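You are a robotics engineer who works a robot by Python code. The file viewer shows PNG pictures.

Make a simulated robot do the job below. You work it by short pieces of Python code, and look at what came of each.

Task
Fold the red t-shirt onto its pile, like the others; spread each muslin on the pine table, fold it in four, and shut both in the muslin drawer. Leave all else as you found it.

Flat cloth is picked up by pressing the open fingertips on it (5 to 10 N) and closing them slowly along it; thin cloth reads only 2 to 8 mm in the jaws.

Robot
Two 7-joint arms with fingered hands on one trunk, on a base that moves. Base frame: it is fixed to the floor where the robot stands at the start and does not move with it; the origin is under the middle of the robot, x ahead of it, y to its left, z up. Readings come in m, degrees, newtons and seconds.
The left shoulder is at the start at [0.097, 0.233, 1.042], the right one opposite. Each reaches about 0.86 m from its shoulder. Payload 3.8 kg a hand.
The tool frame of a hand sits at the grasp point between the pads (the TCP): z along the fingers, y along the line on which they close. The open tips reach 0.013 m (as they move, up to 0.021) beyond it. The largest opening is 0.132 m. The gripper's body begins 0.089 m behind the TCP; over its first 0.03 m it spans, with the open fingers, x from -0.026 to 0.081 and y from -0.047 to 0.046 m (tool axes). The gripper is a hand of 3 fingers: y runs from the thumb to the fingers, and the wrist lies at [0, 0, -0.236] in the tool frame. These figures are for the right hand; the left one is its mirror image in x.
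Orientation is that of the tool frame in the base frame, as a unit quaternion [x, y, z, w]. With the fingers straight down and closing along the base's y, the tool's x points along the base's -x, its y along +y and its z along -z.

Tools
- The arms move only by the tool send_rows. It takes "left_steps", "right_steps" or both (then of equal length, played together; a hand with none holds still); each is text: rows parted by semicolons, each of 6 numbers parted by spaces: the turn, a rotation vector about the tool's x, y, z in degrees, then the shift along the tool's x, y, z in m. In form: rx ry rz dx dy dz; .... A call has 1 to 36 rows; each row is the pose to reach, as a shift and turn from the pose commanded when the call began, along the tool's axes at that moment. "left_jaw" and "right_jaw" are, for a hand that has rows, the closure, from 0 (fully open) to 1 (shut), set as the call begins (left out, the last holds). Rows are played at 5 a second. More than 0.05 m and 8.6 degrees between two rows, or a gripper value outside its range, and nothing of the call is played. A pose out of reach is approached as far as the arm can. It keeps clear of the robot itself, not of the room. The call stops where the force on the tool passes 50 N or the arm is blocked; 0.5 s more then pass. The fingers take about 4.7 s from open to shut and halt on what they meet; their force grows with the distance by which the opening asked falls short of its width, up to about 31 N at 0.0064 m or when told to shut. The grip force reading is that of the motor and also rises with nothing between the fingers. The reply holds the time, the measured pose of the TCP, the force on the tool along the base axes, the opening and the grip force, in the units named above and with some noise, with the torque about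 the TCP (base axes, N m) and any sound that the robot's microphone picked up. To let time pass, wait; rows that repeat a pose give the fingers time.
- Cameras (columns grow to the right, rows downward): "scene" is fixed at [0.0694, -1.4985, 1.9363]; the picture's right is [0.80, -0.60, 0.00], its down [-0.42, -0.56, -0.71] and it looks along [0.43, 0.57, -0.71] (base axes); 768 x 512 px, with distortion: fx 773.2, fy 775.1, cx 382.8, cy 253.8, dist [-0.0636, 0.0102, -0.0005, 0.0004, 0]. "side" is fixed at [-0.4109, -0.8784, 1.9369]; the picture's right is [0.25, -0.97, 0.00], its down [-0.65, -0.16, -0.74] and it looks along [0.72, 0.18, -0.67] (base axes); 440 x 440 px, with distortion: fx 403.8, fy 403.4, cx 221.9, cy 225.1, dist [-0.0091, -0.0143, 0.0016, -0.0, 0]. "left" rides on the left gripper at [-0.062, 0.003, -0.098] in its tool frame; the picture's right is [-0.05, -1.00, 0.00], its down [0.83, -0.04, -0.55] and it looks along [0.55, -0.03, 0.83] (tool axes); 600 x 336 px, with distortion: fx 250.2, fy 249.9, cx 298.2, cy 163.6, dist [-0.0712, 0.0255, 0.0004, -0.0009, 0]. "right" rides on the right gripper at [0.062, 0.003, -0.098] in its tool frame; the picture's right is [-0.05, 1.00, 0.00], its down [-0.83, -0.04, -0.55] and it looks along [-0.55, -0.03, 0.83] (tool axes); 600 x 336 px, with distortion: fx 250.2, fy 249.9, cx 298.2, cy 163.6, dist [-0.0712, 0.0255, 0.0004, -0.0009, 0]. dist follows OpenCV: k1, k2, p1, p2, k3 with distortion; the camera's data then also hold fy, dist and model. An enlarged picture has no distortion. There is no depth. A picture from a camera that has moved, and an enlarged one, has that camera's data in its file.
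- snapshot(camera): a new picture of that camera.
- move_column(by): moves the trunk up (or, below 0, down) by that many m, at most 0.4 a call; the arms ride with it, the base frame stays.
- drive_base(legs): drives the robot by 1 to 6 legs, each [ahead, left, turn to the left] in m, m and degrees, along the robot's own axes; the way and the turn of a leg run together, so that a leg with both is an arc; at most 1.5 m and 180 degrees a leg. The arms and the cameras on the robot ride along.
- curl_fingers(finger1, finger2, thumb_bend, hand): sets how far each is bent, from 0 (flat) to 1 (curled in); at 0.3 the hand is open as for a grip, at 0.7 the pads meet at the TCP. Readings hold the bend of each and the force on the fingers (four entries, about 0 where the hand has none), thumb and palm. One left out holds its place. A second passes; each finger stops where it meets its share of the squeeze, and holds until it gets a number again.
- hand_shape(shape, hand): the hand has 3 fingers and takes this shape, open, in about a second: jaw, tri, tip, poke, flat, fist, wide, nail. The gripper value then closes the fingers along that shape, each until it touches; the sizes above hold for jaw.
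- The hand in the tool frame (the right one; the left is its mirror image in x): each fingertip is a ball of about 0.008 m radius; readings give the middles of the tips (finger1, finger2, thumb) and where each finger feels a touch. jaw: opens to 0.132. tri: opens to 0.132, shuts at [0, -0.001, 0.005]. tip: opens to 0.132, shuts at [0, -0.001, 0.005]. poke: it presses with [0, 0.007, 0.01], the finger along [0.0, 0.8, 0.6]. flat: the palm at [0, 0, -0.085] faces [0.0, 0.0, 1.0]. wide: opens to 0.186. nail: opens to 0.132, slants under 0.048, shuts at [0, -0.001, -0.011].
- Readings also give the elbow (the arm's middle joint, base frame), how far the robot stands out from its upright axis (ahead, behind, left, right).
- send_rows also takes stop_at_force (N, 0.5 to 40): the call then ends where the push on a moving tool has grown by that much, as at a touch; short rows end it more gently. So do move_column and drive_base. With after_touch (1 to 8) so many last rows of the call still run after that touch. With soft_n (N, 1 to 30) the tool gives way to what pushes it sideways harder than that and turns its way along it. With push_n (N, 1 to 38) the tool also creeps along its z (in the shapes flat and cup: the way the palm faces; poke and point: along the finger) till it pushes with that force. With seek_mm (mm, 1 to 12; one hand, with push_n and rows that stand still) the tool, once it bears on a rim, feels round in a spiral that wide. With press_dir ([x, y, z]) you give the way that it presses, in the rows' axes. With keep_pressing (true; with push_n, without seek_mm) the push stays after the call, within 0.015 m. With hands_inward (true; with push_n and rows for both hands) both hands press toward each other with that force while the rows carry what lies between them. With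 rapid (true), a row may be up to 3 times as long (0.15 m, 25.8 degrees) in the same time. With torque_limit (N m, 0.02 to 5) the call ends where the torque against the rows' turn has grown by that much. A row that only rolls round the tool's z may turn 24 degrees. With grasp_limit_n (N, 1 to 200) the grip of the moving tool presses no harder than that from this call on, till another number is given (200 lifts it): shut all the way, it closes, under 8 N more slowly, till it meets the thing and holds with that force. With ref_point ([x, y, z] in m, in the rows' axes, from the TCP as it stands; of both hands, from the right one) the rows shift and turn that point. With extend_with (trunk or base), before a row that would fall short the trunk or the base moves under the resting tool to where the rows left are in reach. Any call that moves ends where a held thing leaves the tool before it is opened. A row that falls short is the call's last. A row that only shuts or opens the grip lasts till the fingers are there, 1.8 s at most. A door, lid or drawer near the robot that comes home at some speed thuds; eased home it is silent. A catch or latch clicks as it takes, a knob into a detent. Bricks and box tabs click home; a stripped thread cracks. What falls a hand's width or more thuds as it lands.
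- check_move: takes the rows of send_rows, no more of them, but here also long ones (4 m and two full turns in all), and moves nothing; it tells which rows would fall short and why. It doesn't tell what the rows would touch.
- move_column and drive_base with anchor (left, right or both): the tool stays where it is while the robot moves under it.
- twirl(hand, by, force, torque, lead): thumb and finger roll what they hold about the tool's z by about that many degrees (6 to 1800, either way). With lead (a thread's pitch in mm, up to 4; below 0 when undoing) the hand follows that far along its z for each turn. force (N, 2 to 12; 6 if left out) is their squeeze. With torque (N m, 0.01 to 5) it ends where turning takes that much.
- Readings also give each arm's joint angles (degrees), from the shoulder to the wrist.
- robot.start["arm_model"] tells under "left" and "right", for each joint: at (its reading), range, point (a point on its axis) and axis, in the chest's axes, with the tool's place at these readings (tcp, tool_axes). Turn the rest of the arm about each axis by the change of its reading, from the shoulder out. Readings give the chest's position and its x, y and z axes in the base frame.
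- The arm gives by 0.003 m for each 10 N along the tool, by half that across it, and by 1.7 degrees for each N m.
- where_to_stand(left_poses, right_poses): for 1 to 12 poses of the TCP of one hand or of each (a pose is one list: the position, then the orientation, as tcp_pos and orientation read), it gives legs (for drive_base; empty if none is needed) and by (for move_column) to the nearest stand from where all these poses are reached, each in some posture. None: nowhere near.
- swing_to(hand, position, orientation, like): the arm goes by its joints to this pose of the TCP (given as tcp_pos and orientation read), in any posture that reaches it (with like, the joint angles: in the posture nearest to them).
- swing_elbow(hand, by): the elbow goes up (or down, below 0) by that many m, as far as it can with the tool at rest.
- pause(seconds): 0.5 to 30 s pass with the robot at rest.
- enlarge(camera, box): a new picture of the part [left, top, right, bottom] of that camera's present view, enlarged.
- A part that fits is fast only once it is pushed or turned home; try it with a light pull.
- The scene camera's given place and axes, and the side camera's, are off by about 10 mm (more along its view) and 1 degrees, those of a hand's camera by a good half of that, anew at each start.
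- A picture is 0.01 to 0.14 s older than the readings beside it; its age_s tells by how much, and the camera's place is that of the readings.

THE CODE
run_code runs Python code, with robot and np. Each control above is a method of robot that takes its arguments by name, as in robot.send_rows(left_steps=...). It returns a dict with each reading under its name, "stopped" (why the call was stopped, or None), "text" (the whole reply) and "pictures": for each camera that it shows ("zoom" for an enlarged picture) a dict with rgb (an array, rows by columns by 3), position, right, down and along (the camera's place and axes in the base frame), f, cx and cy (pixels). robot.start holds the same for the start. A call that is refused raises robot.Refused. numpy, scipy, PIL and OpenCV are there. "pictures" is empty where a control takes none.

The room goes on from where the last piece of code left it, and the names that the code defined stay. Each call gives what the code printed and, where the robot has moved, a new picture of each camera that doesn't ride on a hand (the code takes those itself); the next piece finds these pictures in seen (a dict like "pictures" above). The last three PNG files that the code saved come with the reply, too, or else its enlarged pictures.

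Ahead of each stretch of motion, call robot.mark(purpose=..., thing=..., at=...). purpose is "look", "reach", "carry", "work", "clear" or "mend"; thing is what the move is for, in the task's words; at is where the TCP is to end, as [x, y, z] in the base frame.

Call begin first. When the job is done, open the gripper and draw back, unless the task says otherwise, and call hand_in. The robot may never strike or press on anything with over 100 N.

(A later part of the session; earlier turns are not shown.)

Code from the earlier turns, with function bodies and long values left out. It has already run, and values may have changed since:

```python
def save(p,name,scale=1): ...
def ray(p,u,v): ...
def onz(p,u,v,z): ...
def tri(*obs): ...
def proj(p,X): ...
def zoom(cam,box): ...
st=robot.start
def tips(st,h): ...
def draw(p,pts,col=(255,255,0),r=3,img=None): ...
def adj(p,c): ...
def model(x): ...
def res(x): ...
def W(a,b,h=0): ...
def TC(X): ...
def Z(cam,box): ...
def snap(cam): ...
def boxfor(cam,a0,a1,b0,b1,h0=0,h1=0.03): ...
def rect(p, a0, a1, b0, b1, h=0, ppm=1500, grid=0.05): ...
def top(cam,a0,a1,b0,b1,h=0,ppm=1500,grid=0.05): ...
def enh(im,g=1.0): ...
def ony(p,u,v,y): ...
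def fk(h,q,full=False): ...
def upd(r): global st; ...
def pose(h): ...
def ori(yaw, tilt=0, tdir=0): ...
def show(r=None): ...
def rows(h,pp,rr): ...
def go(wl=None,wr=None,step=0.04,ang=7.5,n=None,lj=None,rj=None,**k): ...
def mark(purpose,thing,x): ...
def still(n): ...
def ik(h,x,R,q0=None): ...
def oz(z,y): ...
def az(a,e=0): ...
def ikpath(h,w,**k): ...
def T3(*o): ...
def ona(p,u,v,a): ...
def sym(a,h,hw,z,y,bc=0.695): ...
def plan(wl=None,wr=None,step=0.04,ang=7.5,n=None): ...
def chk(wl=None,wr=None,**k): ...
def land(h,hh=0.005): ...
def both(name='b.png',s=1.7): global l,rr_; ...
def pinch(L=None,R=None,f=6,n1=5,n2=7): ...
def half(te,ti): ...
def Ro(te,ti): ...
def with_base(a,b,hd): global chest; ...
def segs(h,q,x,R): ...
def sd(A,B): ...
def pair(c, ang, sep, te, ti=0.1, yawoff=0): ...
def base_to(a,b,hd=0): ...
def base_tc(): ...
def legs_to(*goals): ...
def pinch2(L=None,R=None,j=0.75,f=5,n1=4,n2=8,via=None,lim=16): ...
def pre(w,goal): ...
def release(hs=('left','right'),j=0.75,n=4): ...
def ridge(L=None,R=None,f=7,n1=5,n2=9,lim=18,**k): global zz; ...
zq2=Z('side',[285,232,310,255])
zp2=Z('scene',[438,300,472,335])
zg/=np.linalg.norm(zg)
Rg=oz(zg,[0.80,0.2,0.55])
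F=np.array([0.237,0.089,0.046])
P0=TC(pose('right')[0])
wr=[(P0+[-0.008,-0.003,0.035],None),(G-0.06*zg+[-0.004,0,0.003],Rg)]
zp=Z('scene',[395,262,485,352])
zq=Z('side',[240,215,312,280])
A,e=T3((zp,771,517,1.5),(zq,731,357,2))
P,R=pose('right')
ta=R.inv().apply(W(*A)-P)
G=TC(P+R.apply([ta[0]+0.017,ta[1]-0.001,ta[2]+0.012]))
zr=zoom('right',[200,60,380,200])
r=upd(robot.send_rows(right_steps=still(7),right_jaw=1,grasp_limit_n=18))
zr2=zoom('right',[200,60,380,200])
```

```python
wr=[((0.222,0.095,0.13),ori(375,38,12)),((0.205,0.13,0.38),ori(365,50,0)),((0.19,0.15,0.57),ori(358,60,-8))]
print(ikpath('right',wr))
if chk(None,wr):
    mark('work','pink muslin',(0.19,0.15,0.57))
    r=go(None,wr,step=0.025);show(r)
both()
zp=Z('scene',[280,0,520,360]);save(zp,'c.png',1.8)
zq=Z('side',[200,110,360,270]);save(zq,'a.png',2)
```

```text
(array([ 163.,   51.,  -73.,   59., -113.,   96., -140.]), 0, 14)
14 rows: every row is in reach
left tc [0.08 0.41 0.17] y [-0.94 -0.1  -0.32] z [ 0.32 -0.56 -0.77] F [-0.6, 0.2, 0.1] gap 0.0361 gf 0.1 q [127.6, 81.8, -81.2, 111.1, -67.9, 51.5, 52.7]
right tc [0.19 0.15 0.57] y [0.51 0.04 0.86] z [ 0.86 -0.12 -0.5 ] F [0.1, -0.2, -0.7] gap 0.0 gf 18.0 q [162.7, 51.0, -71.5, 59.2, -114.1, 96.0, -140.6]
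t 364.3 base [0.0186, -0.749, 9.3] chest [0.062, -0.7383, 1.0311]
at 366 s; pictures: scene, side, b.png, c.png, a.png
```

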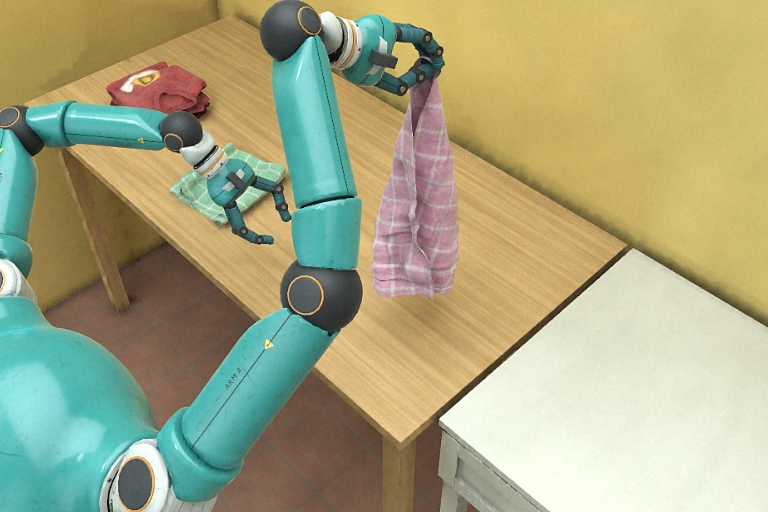

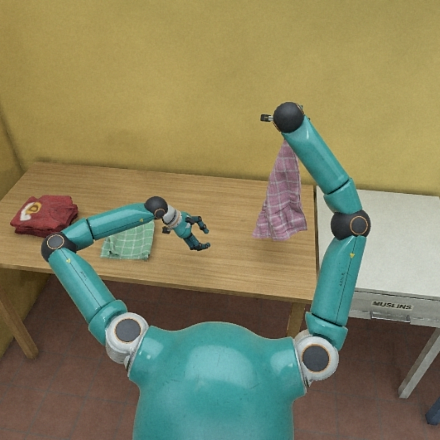

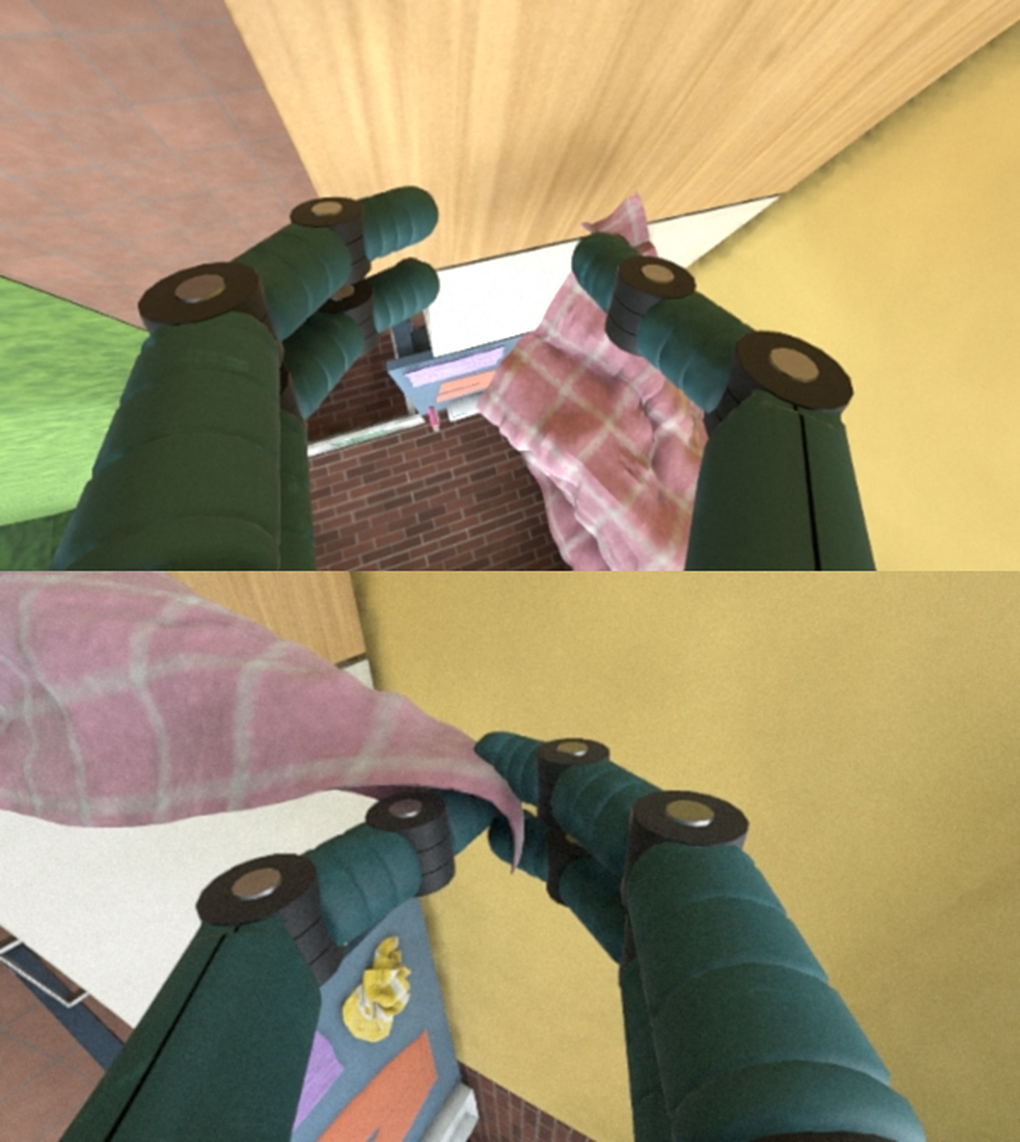

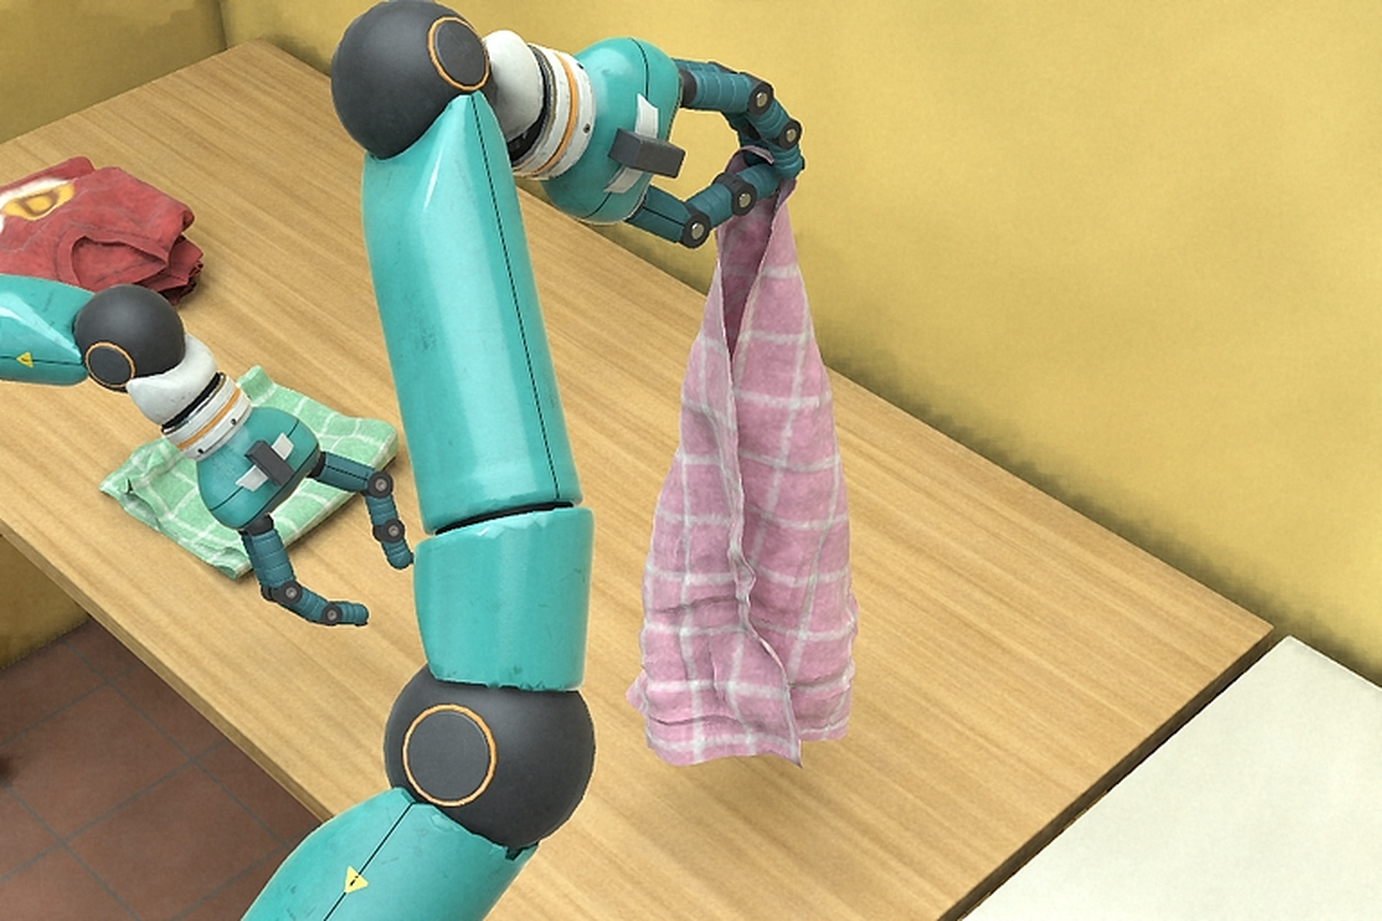

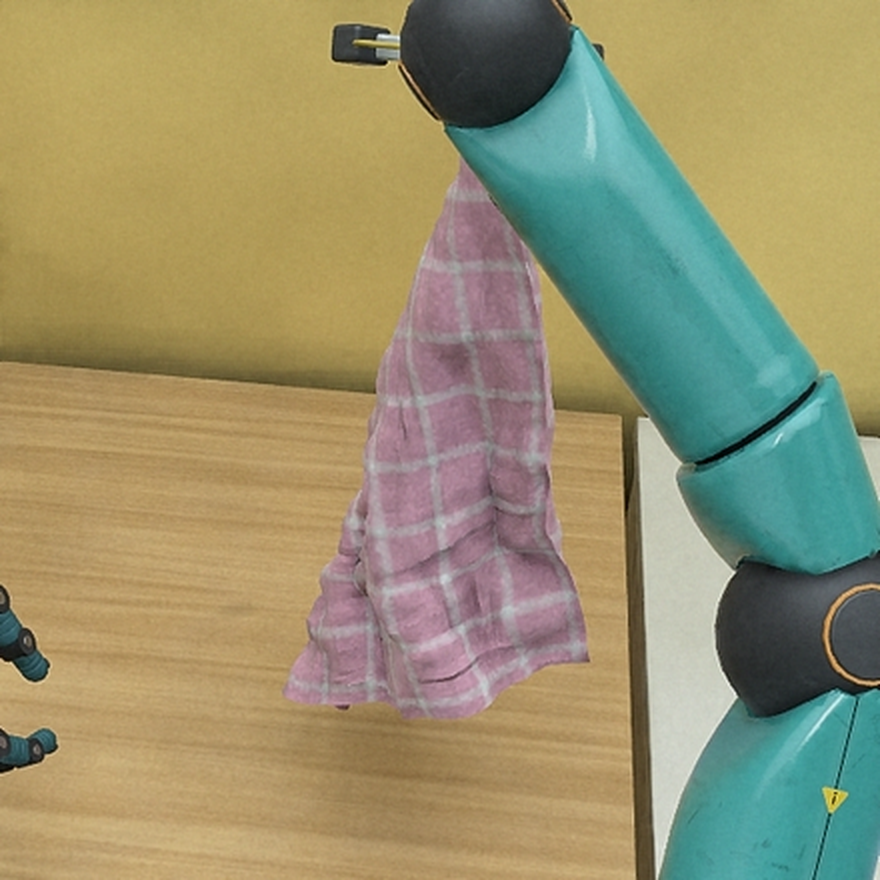

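```python
print(T3((zp,801,768,1.8),(zq,590,660,2)))
wr=[((0.20,0.14,0.57),ori(285,60,-35))]
print(ikpath('right',wr))
if chk(None,wr):
    mark('work','pink muslin',(0.20,0.14,0.57))
    r=go(None,wr,ang=5);show(r)
    upd(robot.pause(seconds=1.0))
both()
zp=Z('scene',[330,130,510,330]);save(zp,'c.png',1.8)
zq=Z('side',[225,150,335,260]);save(zq,'a.png',2)
```

```text
(array([0.1532, 0.0573, 0.1896]), [0.0015, 0.0015])
(array([ 166.,   29.,  -78.,   25., -129.,  102.,  -91.]), 0, 9)
9 rows: every row is in reach
left tc [0.08  0.411 0.17 ] y [-0.94 -0.1  -0.32] z [ 0.32 -0.56 -0.77] F [-0.5, 0.3, 0.3] gap 0.0361 gf 0.0 q [127.6, 81.8, -81.2, 111.1, -67.9, 51.5, 52.7]
right tc [0.2   0.141 0.57 ] y [-0.06 -0.75  0.66] z [ 0.71 -0.5  -0.5 ] F [0.3, -0.4, -0.6] gap 0.0 gf 17.9 q [165.9, 27.2, -78.2, 21.2, -129.6, 100.9, -92.1]
t 372.0 base [0.0186, -0.749, 9.3] chest [0.0618, -0.7378, 1.0311]
at 374 s; pictures: scene, side, b.png, c.png, a.png
```

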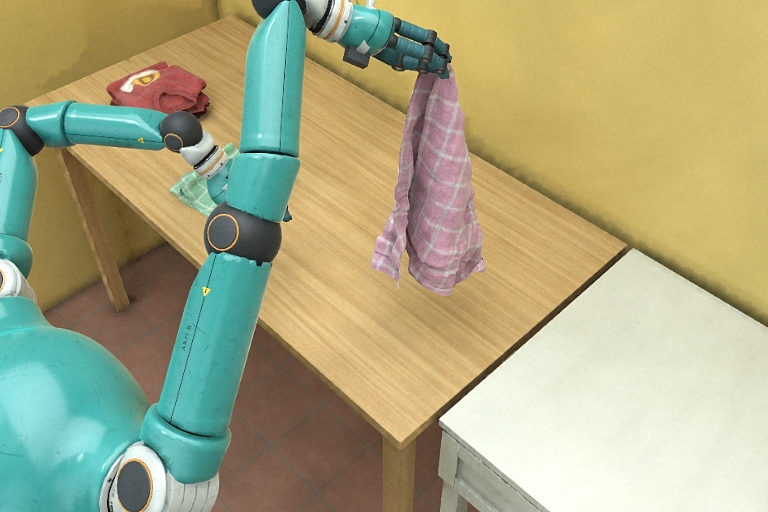

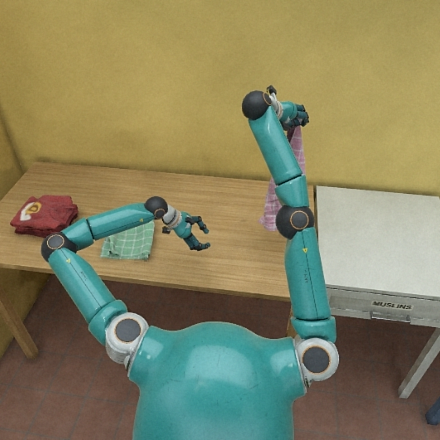

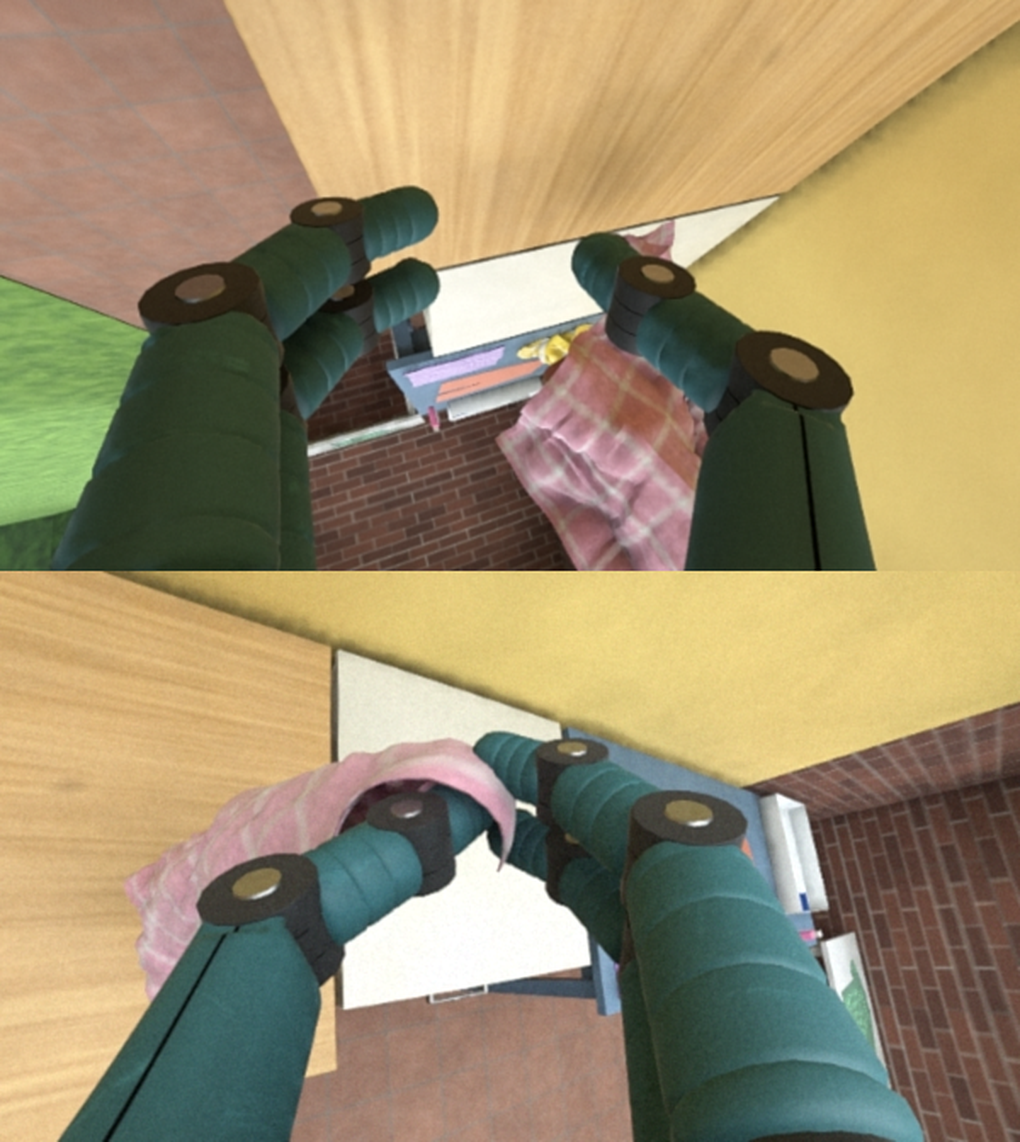

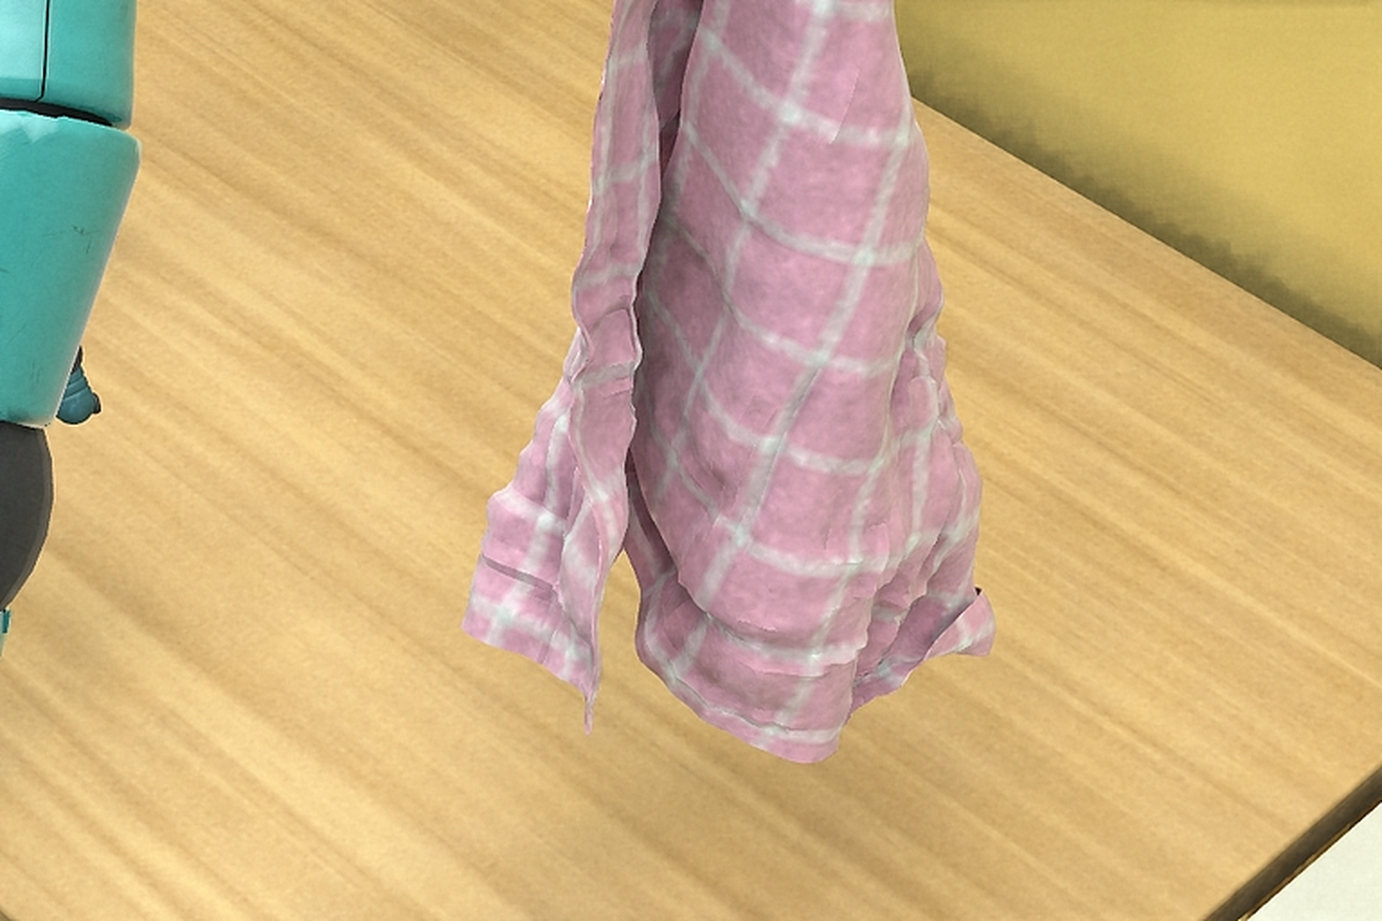

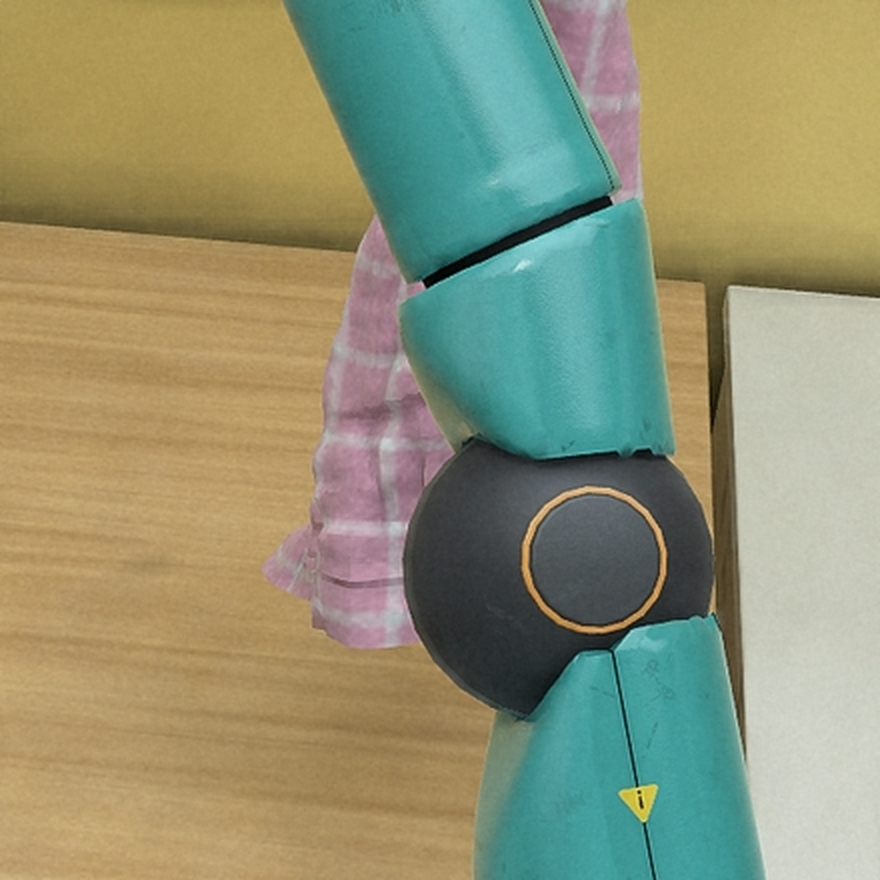

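```python
zp=Z('scene',[360,225,430,300]);zl=zoom('left',[270,190,420,336]);save(zp,'c.png',1.5);save(zl,'a.png',2)
l=snap('left');print(T3((zp,*(proj(zp,[W(0.12,0.1,0.19)])[0]),1),(l,496,440,1.7)))
```

```text
(array([0.1031, 0.0839, 0.2168]), [0.0006, 0.0006])
at 374 s; pictures: c.png, a.png
```

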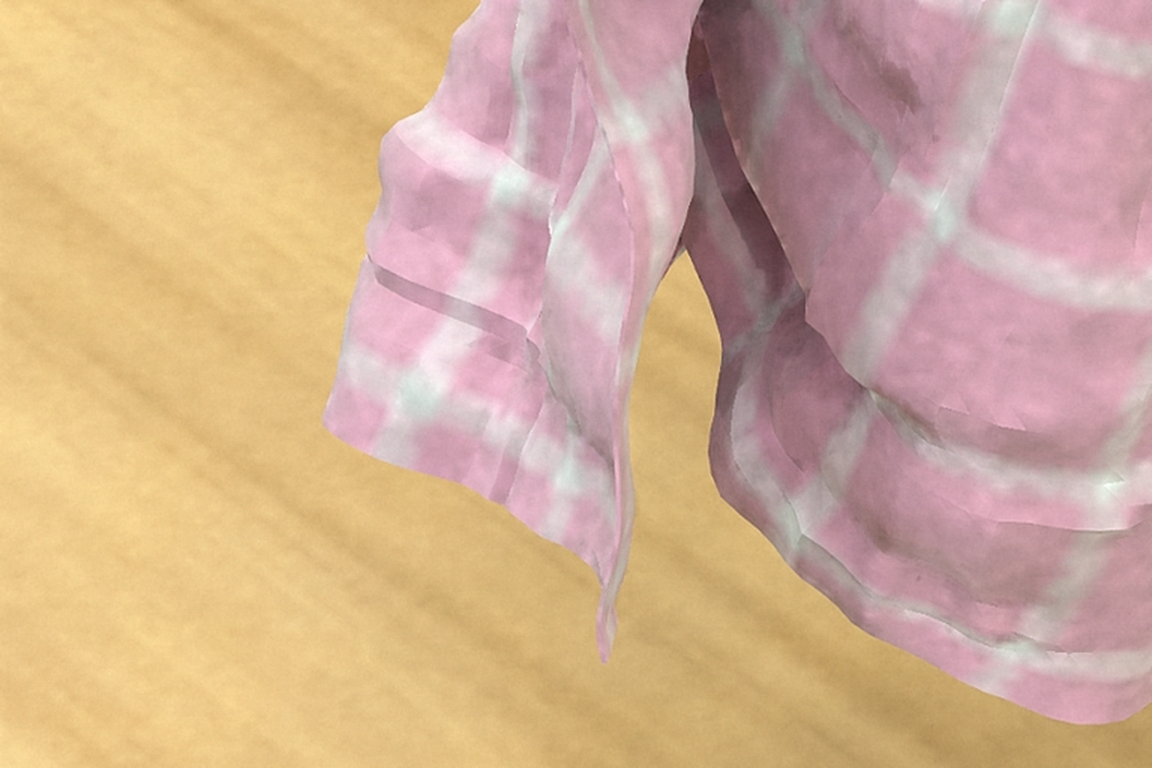

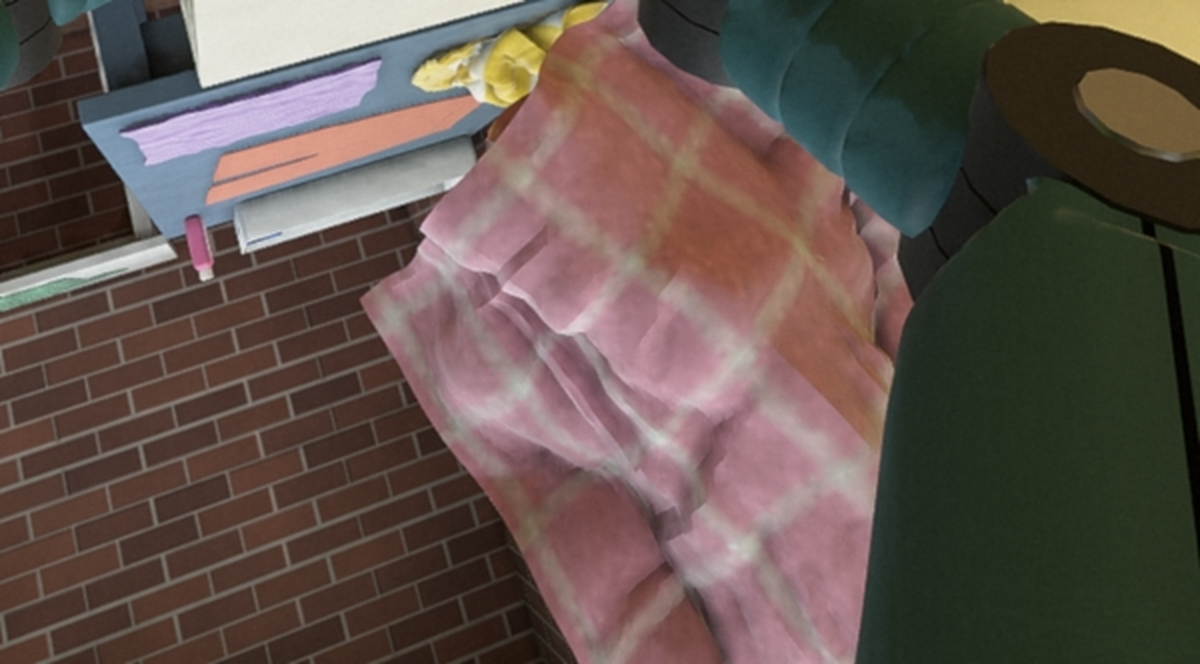

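```python
A,e=T3((zp,603,661,1.5),(zl,361,300,2));print(A,e)
print(T3((zp,600,575,1.5),(zl,412,262,2)),T3((zp,325,425,1.5),(zl,418,228,2)),T3((zp,622,185,1.5),(zl,478,490,2)))
for azm in (5,15,25):
    zg=az(azm,-5);Rg=oz(zg,az(azm-90));G=A+0.013*az(35)+[0,0,0.018]
    w=[((0.03,0.25,0.21),ori(225,62,-20)),(G-0.05*zg,Rg),(G,Rg)]
    print(azm,ikpath('left',w),chk(w,None))
```

```text
[0.1009 0.1103 0.216 ] [0.0004, 0.0004]
(array([0.1187, 0.1285, 0.209 ]), [0.0007, 0.0007]) (array([0.1139, 0.1882, 0.2013]), [0.0006, 0.0006]) (array([0.1219, 0.1307, 0.2847]), [0.0048, 0.0048])
14 rows: left hand would fall short: row 11, 12, 13, 14 (row 11: joint 5, 6, 7 at its end (1 is at the shoulder); short by 0.009 m and 3.0 degrees; another posture of the arm reaches the last pose; with extend_with the robot looks for a place from which the rows are in reach)
5 (array([ 130.,    7.,  -69.,   83., -161.,  106.,  169.]), 47.1, 14) False
15 rows: left hand would fall short: row 11, 12, 13, 14, 15 (row 11: joint 6, 7 at its end (1 is at the shoulder); short by 0.023 m and 8.0 degrees; another posture of the arm reaches the last pose; with extend_with the robot looks for a place from which the rows are in reach)
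15 (array([ 134.,   -1.,  -71.,   68., -161.,  111.,  169.]), 55.0, 15) False
16 rows: left hand would fall short: row 10, 11, 12, 13, 14, 15, 16 (row 10: joint 6, 7 at its end (1 is at the shoulder); short by 0.011 m and 3.0 degrees; another posture of the arm reaches the last pose; with extend_with the robot looks for a place from which the rows are in reach)
25 (array([ 140.,  -20.,  -74.,   29., -161.,  106.,  169.]), 51.7, 16) False
at 374 s; pictures: scene, side
```

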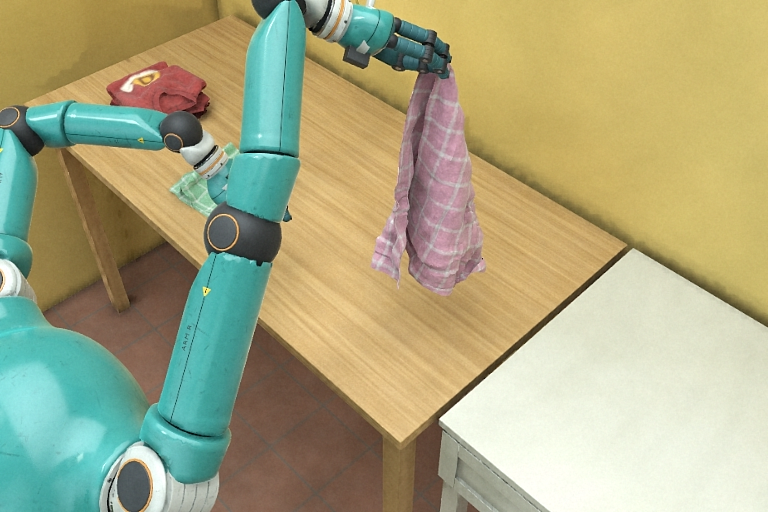

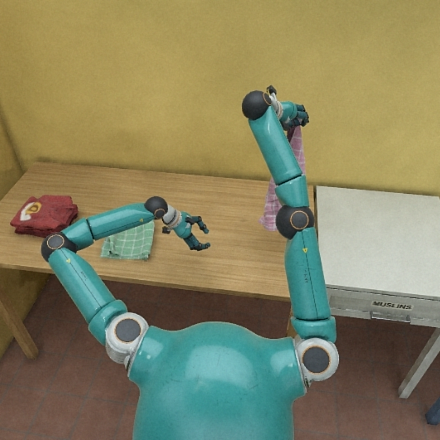

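```python
for azm,el_ in [(5,-15),(15,-20),(10,-30),(20,-30)]:
    zg=az(azm,el_);Rg=oz(zg,az(azm+95));G=A+0.010*az(40)+[0,0,0.018]
    w=[((0.04,0.25,0.23),ori(135,55,-20)),(G-0.05*zg,Rg),(G,Rg)]
    print(azm,ikpath('left',w),chk(w,None))
```

```text
18 rows: every row is in reach
5 (array([ 162.,    8., -106.,   84., -120.,   84.,   30.]), 0, 18) True
18 rows: left hand would fall short: row 13, 14, 15, 16, 17, 18 (row 13: the arm would meet the other arm; short by 0.006 m and 2.0 degrees; another posture of the arm reaches the last pose; with extend_with the robot looks for a place from which the rows are in reach)
15 (array([ 160.,    2., -104.,   71., -112.,   90.,   25.]), 0, 18) False
17 rows: left hand would fall short: row 13, 14, 15, 16, 17 (row 13: the arm would meet the other arm; short by 0.016 m and 5.0 degrees; another posture of the arm reaches the last pose; with extend_with the robot looks for a place from which the rows are in reach)
10 (array([ 160.,    8., -100.,   73., -106.,   84.,   18.]), 0, 17) False
17 rows: left hand would fall short: row 12, 13, 14, 15, 16, 17 (row 12: the arm would meet the other arm; short by 0.006 m and 2.0 degrees; another posture of the arm reaches the last pose; with extend_with the robot looks for a place from which the rows are in reach)
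20 (array([ 159.,    0., -100.,   59., -103.,   91.,   18.]), 0, 17) False
at 374 s; pictures: scene, side
```

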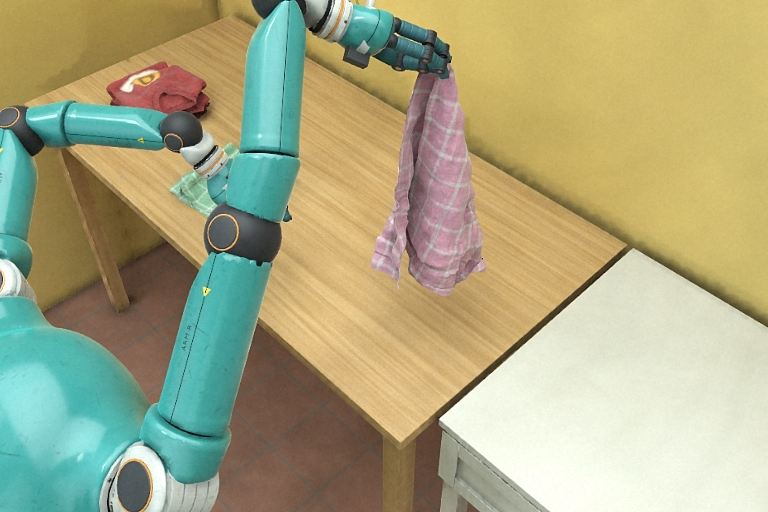

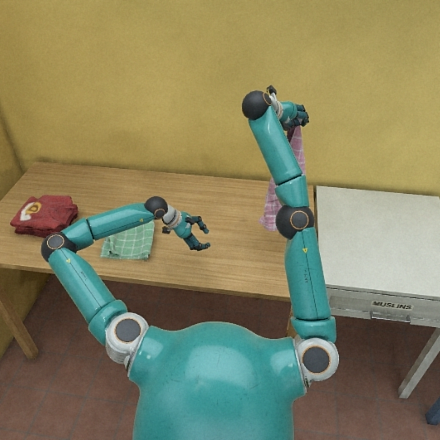

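```python
zg=az(10,-8);Rg=oz(zg,az(100));G=np.array([0.116,0.118,0.231])
w=[((0.04,0.25,0.22),ori(135,60,-20)),(G-0.05*zg,Rg)]
if chk(w+[(G,Rg)],None):
    mark('reach','pink muslin',G)
    r=go(w,None,lj=0.75);show(r)
zl=zoom('left',[180,0,420,230]);save(zl,'a.png',2)
zp=Z('scene',[340,215,440,310]);save(zp,'c.png',1.5)
```

```text
19 rows: every row is in reach
left tc [0.068 0.109 0.238] y [-0.18  0.98 -0.  ] z [ 0.97  0.18 -0.14] F [-0.6, 0.2, -0.3] gap 0.0334 gf 0.0 q [160.8, 1.2, -102.9, 83.2, -123.3, 98.4, 32.5]
right tc [0.201 0.14  0.57 ] y [-0.06 -0.75  0.66] z [ 0.71 -0.5  -0.5 ] F [0.3, -0.6, -0.9] gap 0.0 gf 17.9 q [165.9, 27.3, -78.3, 21.5, -129.6, 100.9, -92.0]
t 377.6 base [0.0186, -0.749, 9.3] chest [0.062, -0.7383, 1.0311]
at 378 s; pictures: scene, side, a.png, c.png
```

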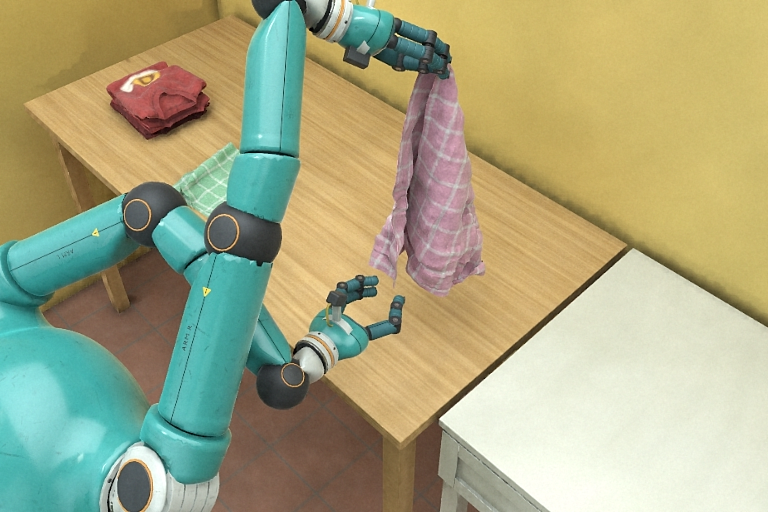

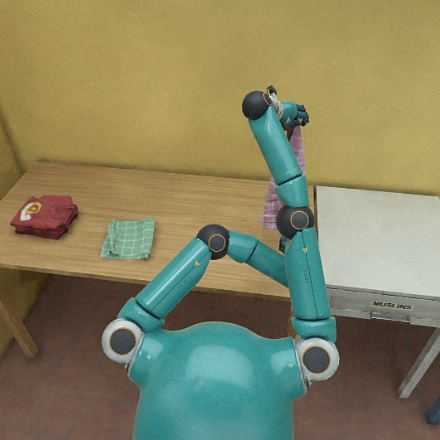

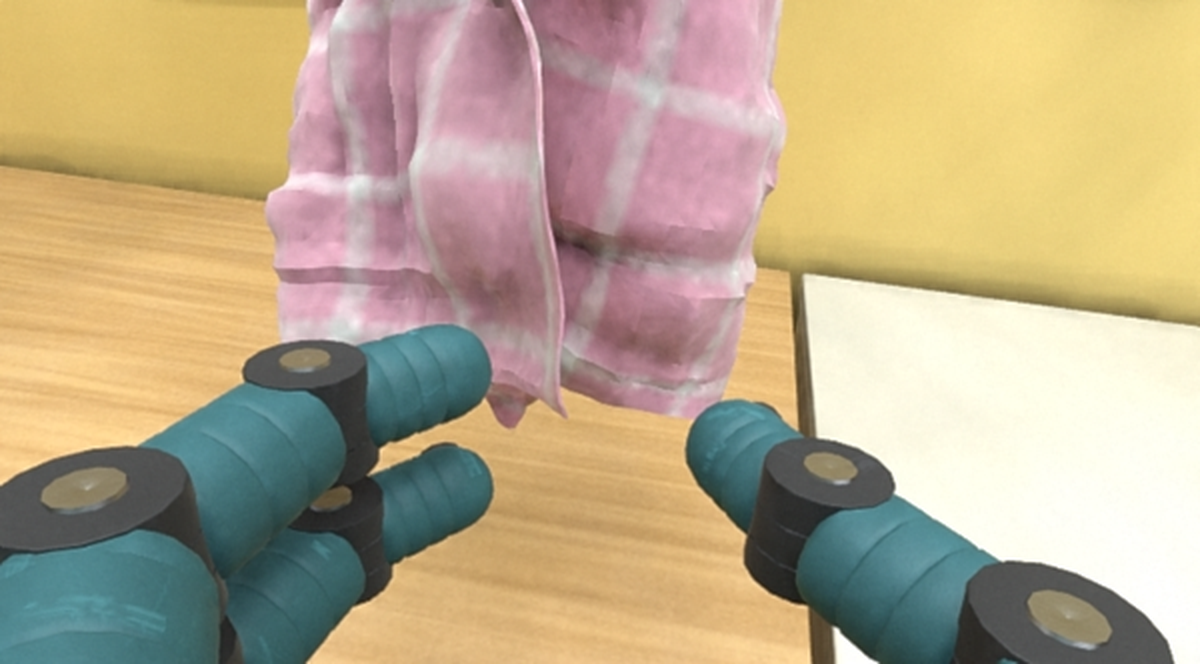

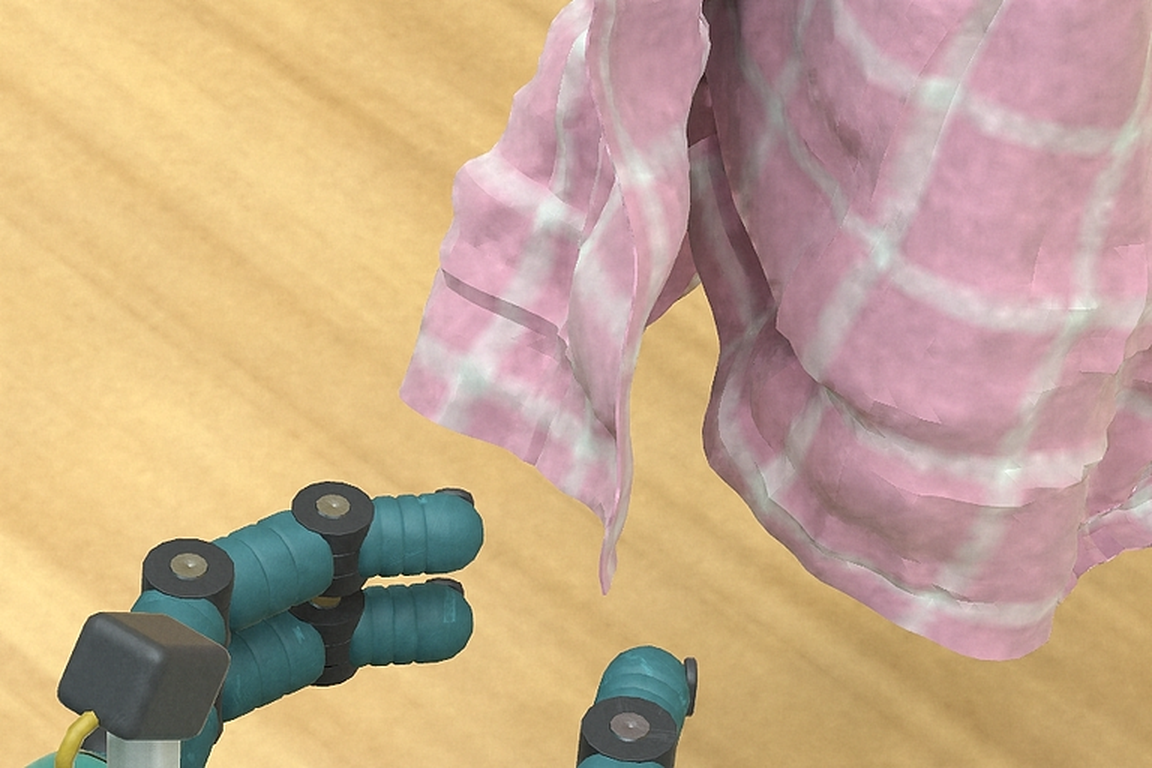

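```python
A,e=T3((zp,605,594,1.5),(zl,567,417,2));P,R=pose('left');ta=R.inv().apply(W(*A)-P);print(A,e,ta)
zp_=Z('scene',[340,215,440,310]);print(np.abs(zp_['rgb'].astype(int)-zp['rgb']).mean())
G=TC(P+R.apply([ta[0]-0.016,ta[1]+0.003,ta[2]+0.014]));print(G)
if chk([(G,R)],None):
    r=go([(G,R)],None,step=0.015)
    z1=zoom('left',[200,60,380,200])
    r=upd(robot.send_rows(left_steps=still(8),left_jaw=1,grasp_limit_n=18));show(r);print(st['left_fingertips'])
    z2=zoom('left',[200,60,380,200]);save(np.vstack([z1['rgb'],z2['rgb']]),'a.png',1.7)
    zp=Z('scene',[340,215,440,310]);save(zp,'c.png',1.2)
```

```text
[0.0991 0.1187 0.2181] [0.0037, 0.0037] [0.0148 0.0035 0.0347]
1.9436942206488714
[0.1144 0.1245 0.232 ]
2 rows: every row is in reach
left tc [0.115 0.125 0.232] y [-0.18  0.98 -0.  ] z [ 0.97  0.17 -0.14] F [-0.8, 0.3, -0.3] gap 0.0 gf 18.6 q [157.6, 3.8, -106.4, 80.4, -126.7, 93.0, 30.7]
right tc [0.201 0.14  0.57 ] y [-0.06 -0.75  0.66] z [ 0.71 -0.5  -0.5 ] F [0.2, -0.7, -0.6] gap 0.0 gf 17.6 q [165.9, 27.3, -78.3, 21.5, -129.6, 100.9, -92.0]
t 382.2 base [0.0186, -0.749, 9.3] chest [0.062, -0.7383, 1.0311]
[[-0.0125, 0.0047, 0.0064], [0.0122, 0.0018, 0.005], [-0.001, -0.0038, 0.0042]]
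at 382 s; pictures: scene, side, a.png, c.png
```

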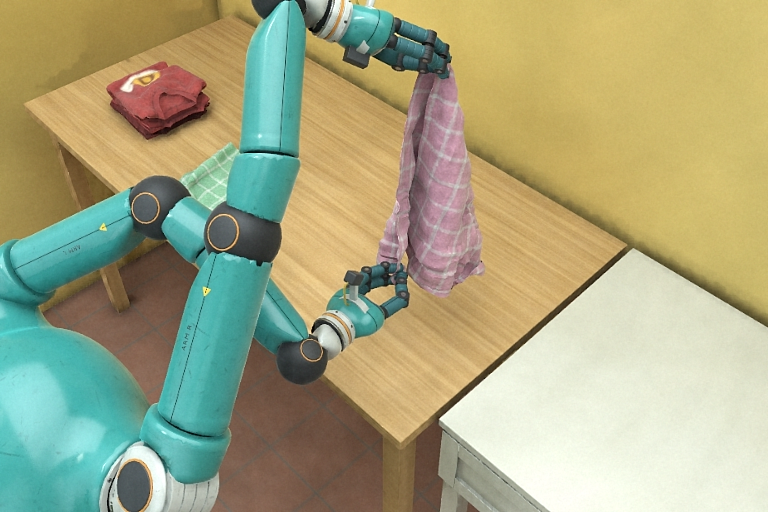

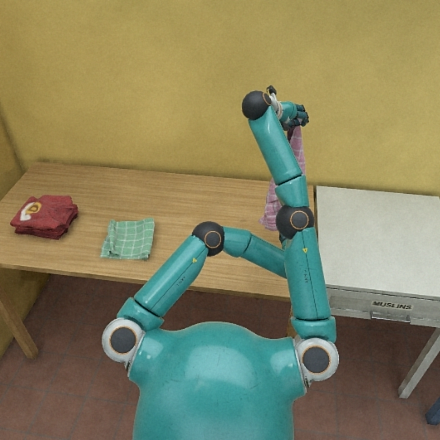

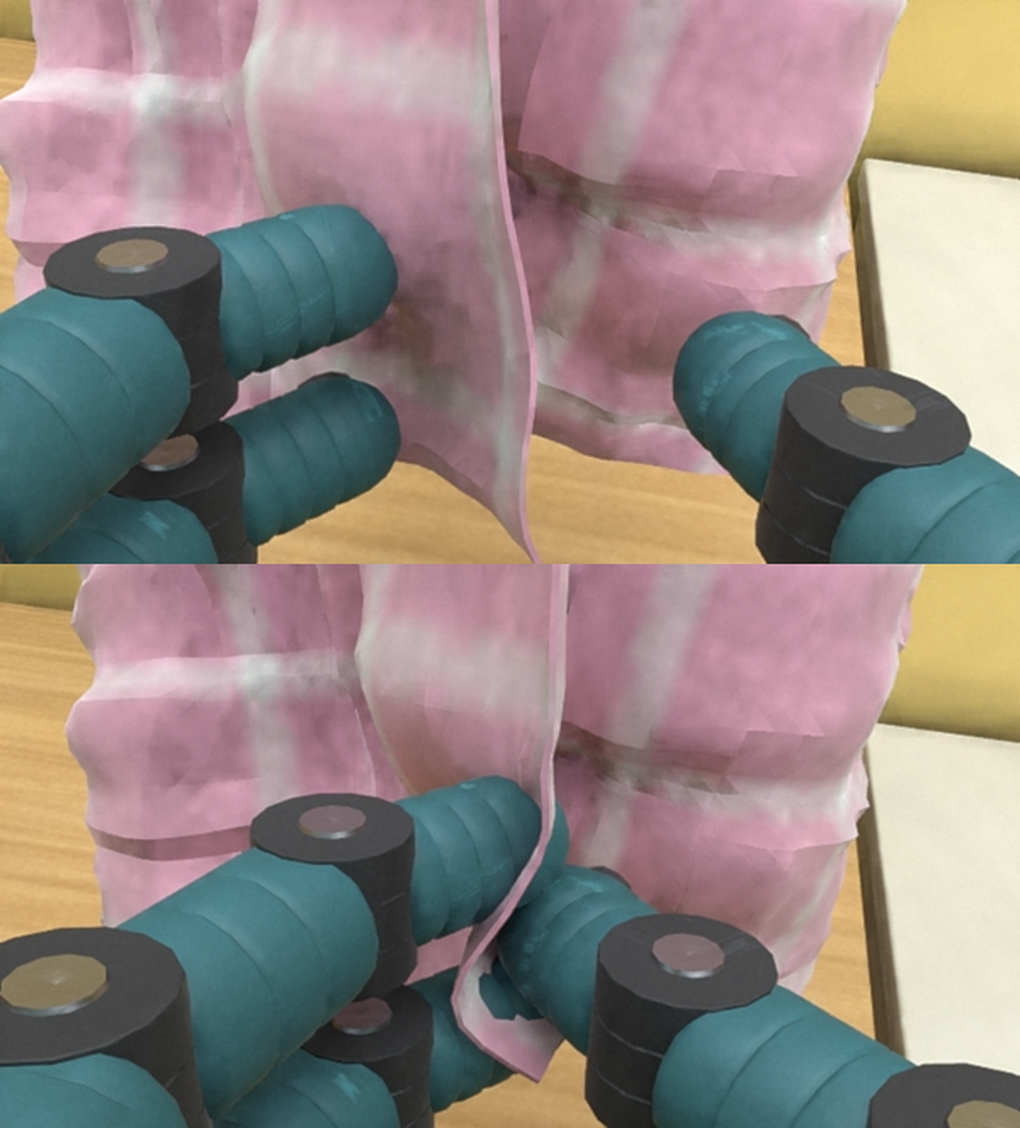

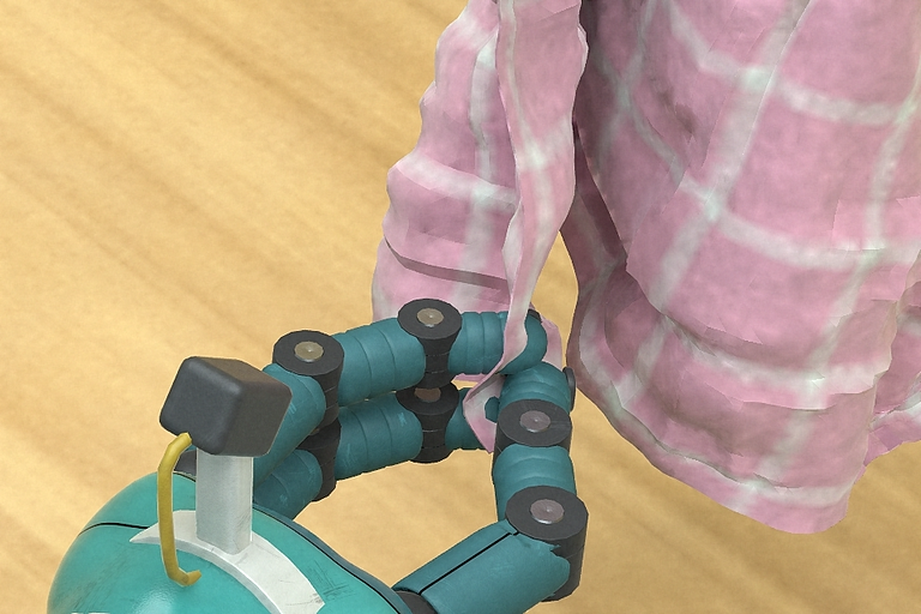

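```python
wl=[((0.11,0.25,0.255),ori(75,72,-10)),((0.19,0.40,0.35),ori(40,62,-20)),((0.256,0.468,0.44),ori(12,56,-20))]
wr=[((0.215,0.128,0.53),ori(305,58,-15)),((0.24,0.12,0.475),ori(330,57,5)),((0.256,0.12,0.44),ori(348,56,18))]
print(ikpath('left',wl),ikpath('right',wr))
if chk(wl,wr):
    mark('work','pink muslin',(0.51,0.468,0.44))
    r=go(wl,wr,step=0.03);show(r)
both()
zq=Z('side',[170,100,350,280]);save(zq,'a.png',2.2)
```

```text
(array([ 160.,   62., -101.,   64.,  -70.,   56., -134.]), 0, 12) (array([ 139.,   67.,  -60.,   72., -100.,   77., -125.]), 0, 8)
12 rows: every row is in reach
left tc [0.257 0.467 0.441] y [0.63 0.34 0.7 ] z [ 0.78 -0.28 -0.56] F [-1.0, -0.1, -0.4] gap 0.0 gf 17.6 q [152.8, 62.3, -86.3, 63.8, -79.8, 61.8, -132.2]
right tc [0.257 0.119 0.44 ] y [ 0.61 -0.33  0.72] z [ 0.79  0.25 -0.56] F [0.1, -0.3, -0.4] gap 0.0 gf 18.2 q [138.9, 66.8, -59.4, 72.5, -100.7, 76.8, -125.5]
t 386.1 base [0.0187, -0.749, 9.3] chest [0.0621, -0.7384, 1.0311]
at 387 s; pictures: scene, side, b.png, a.png
```

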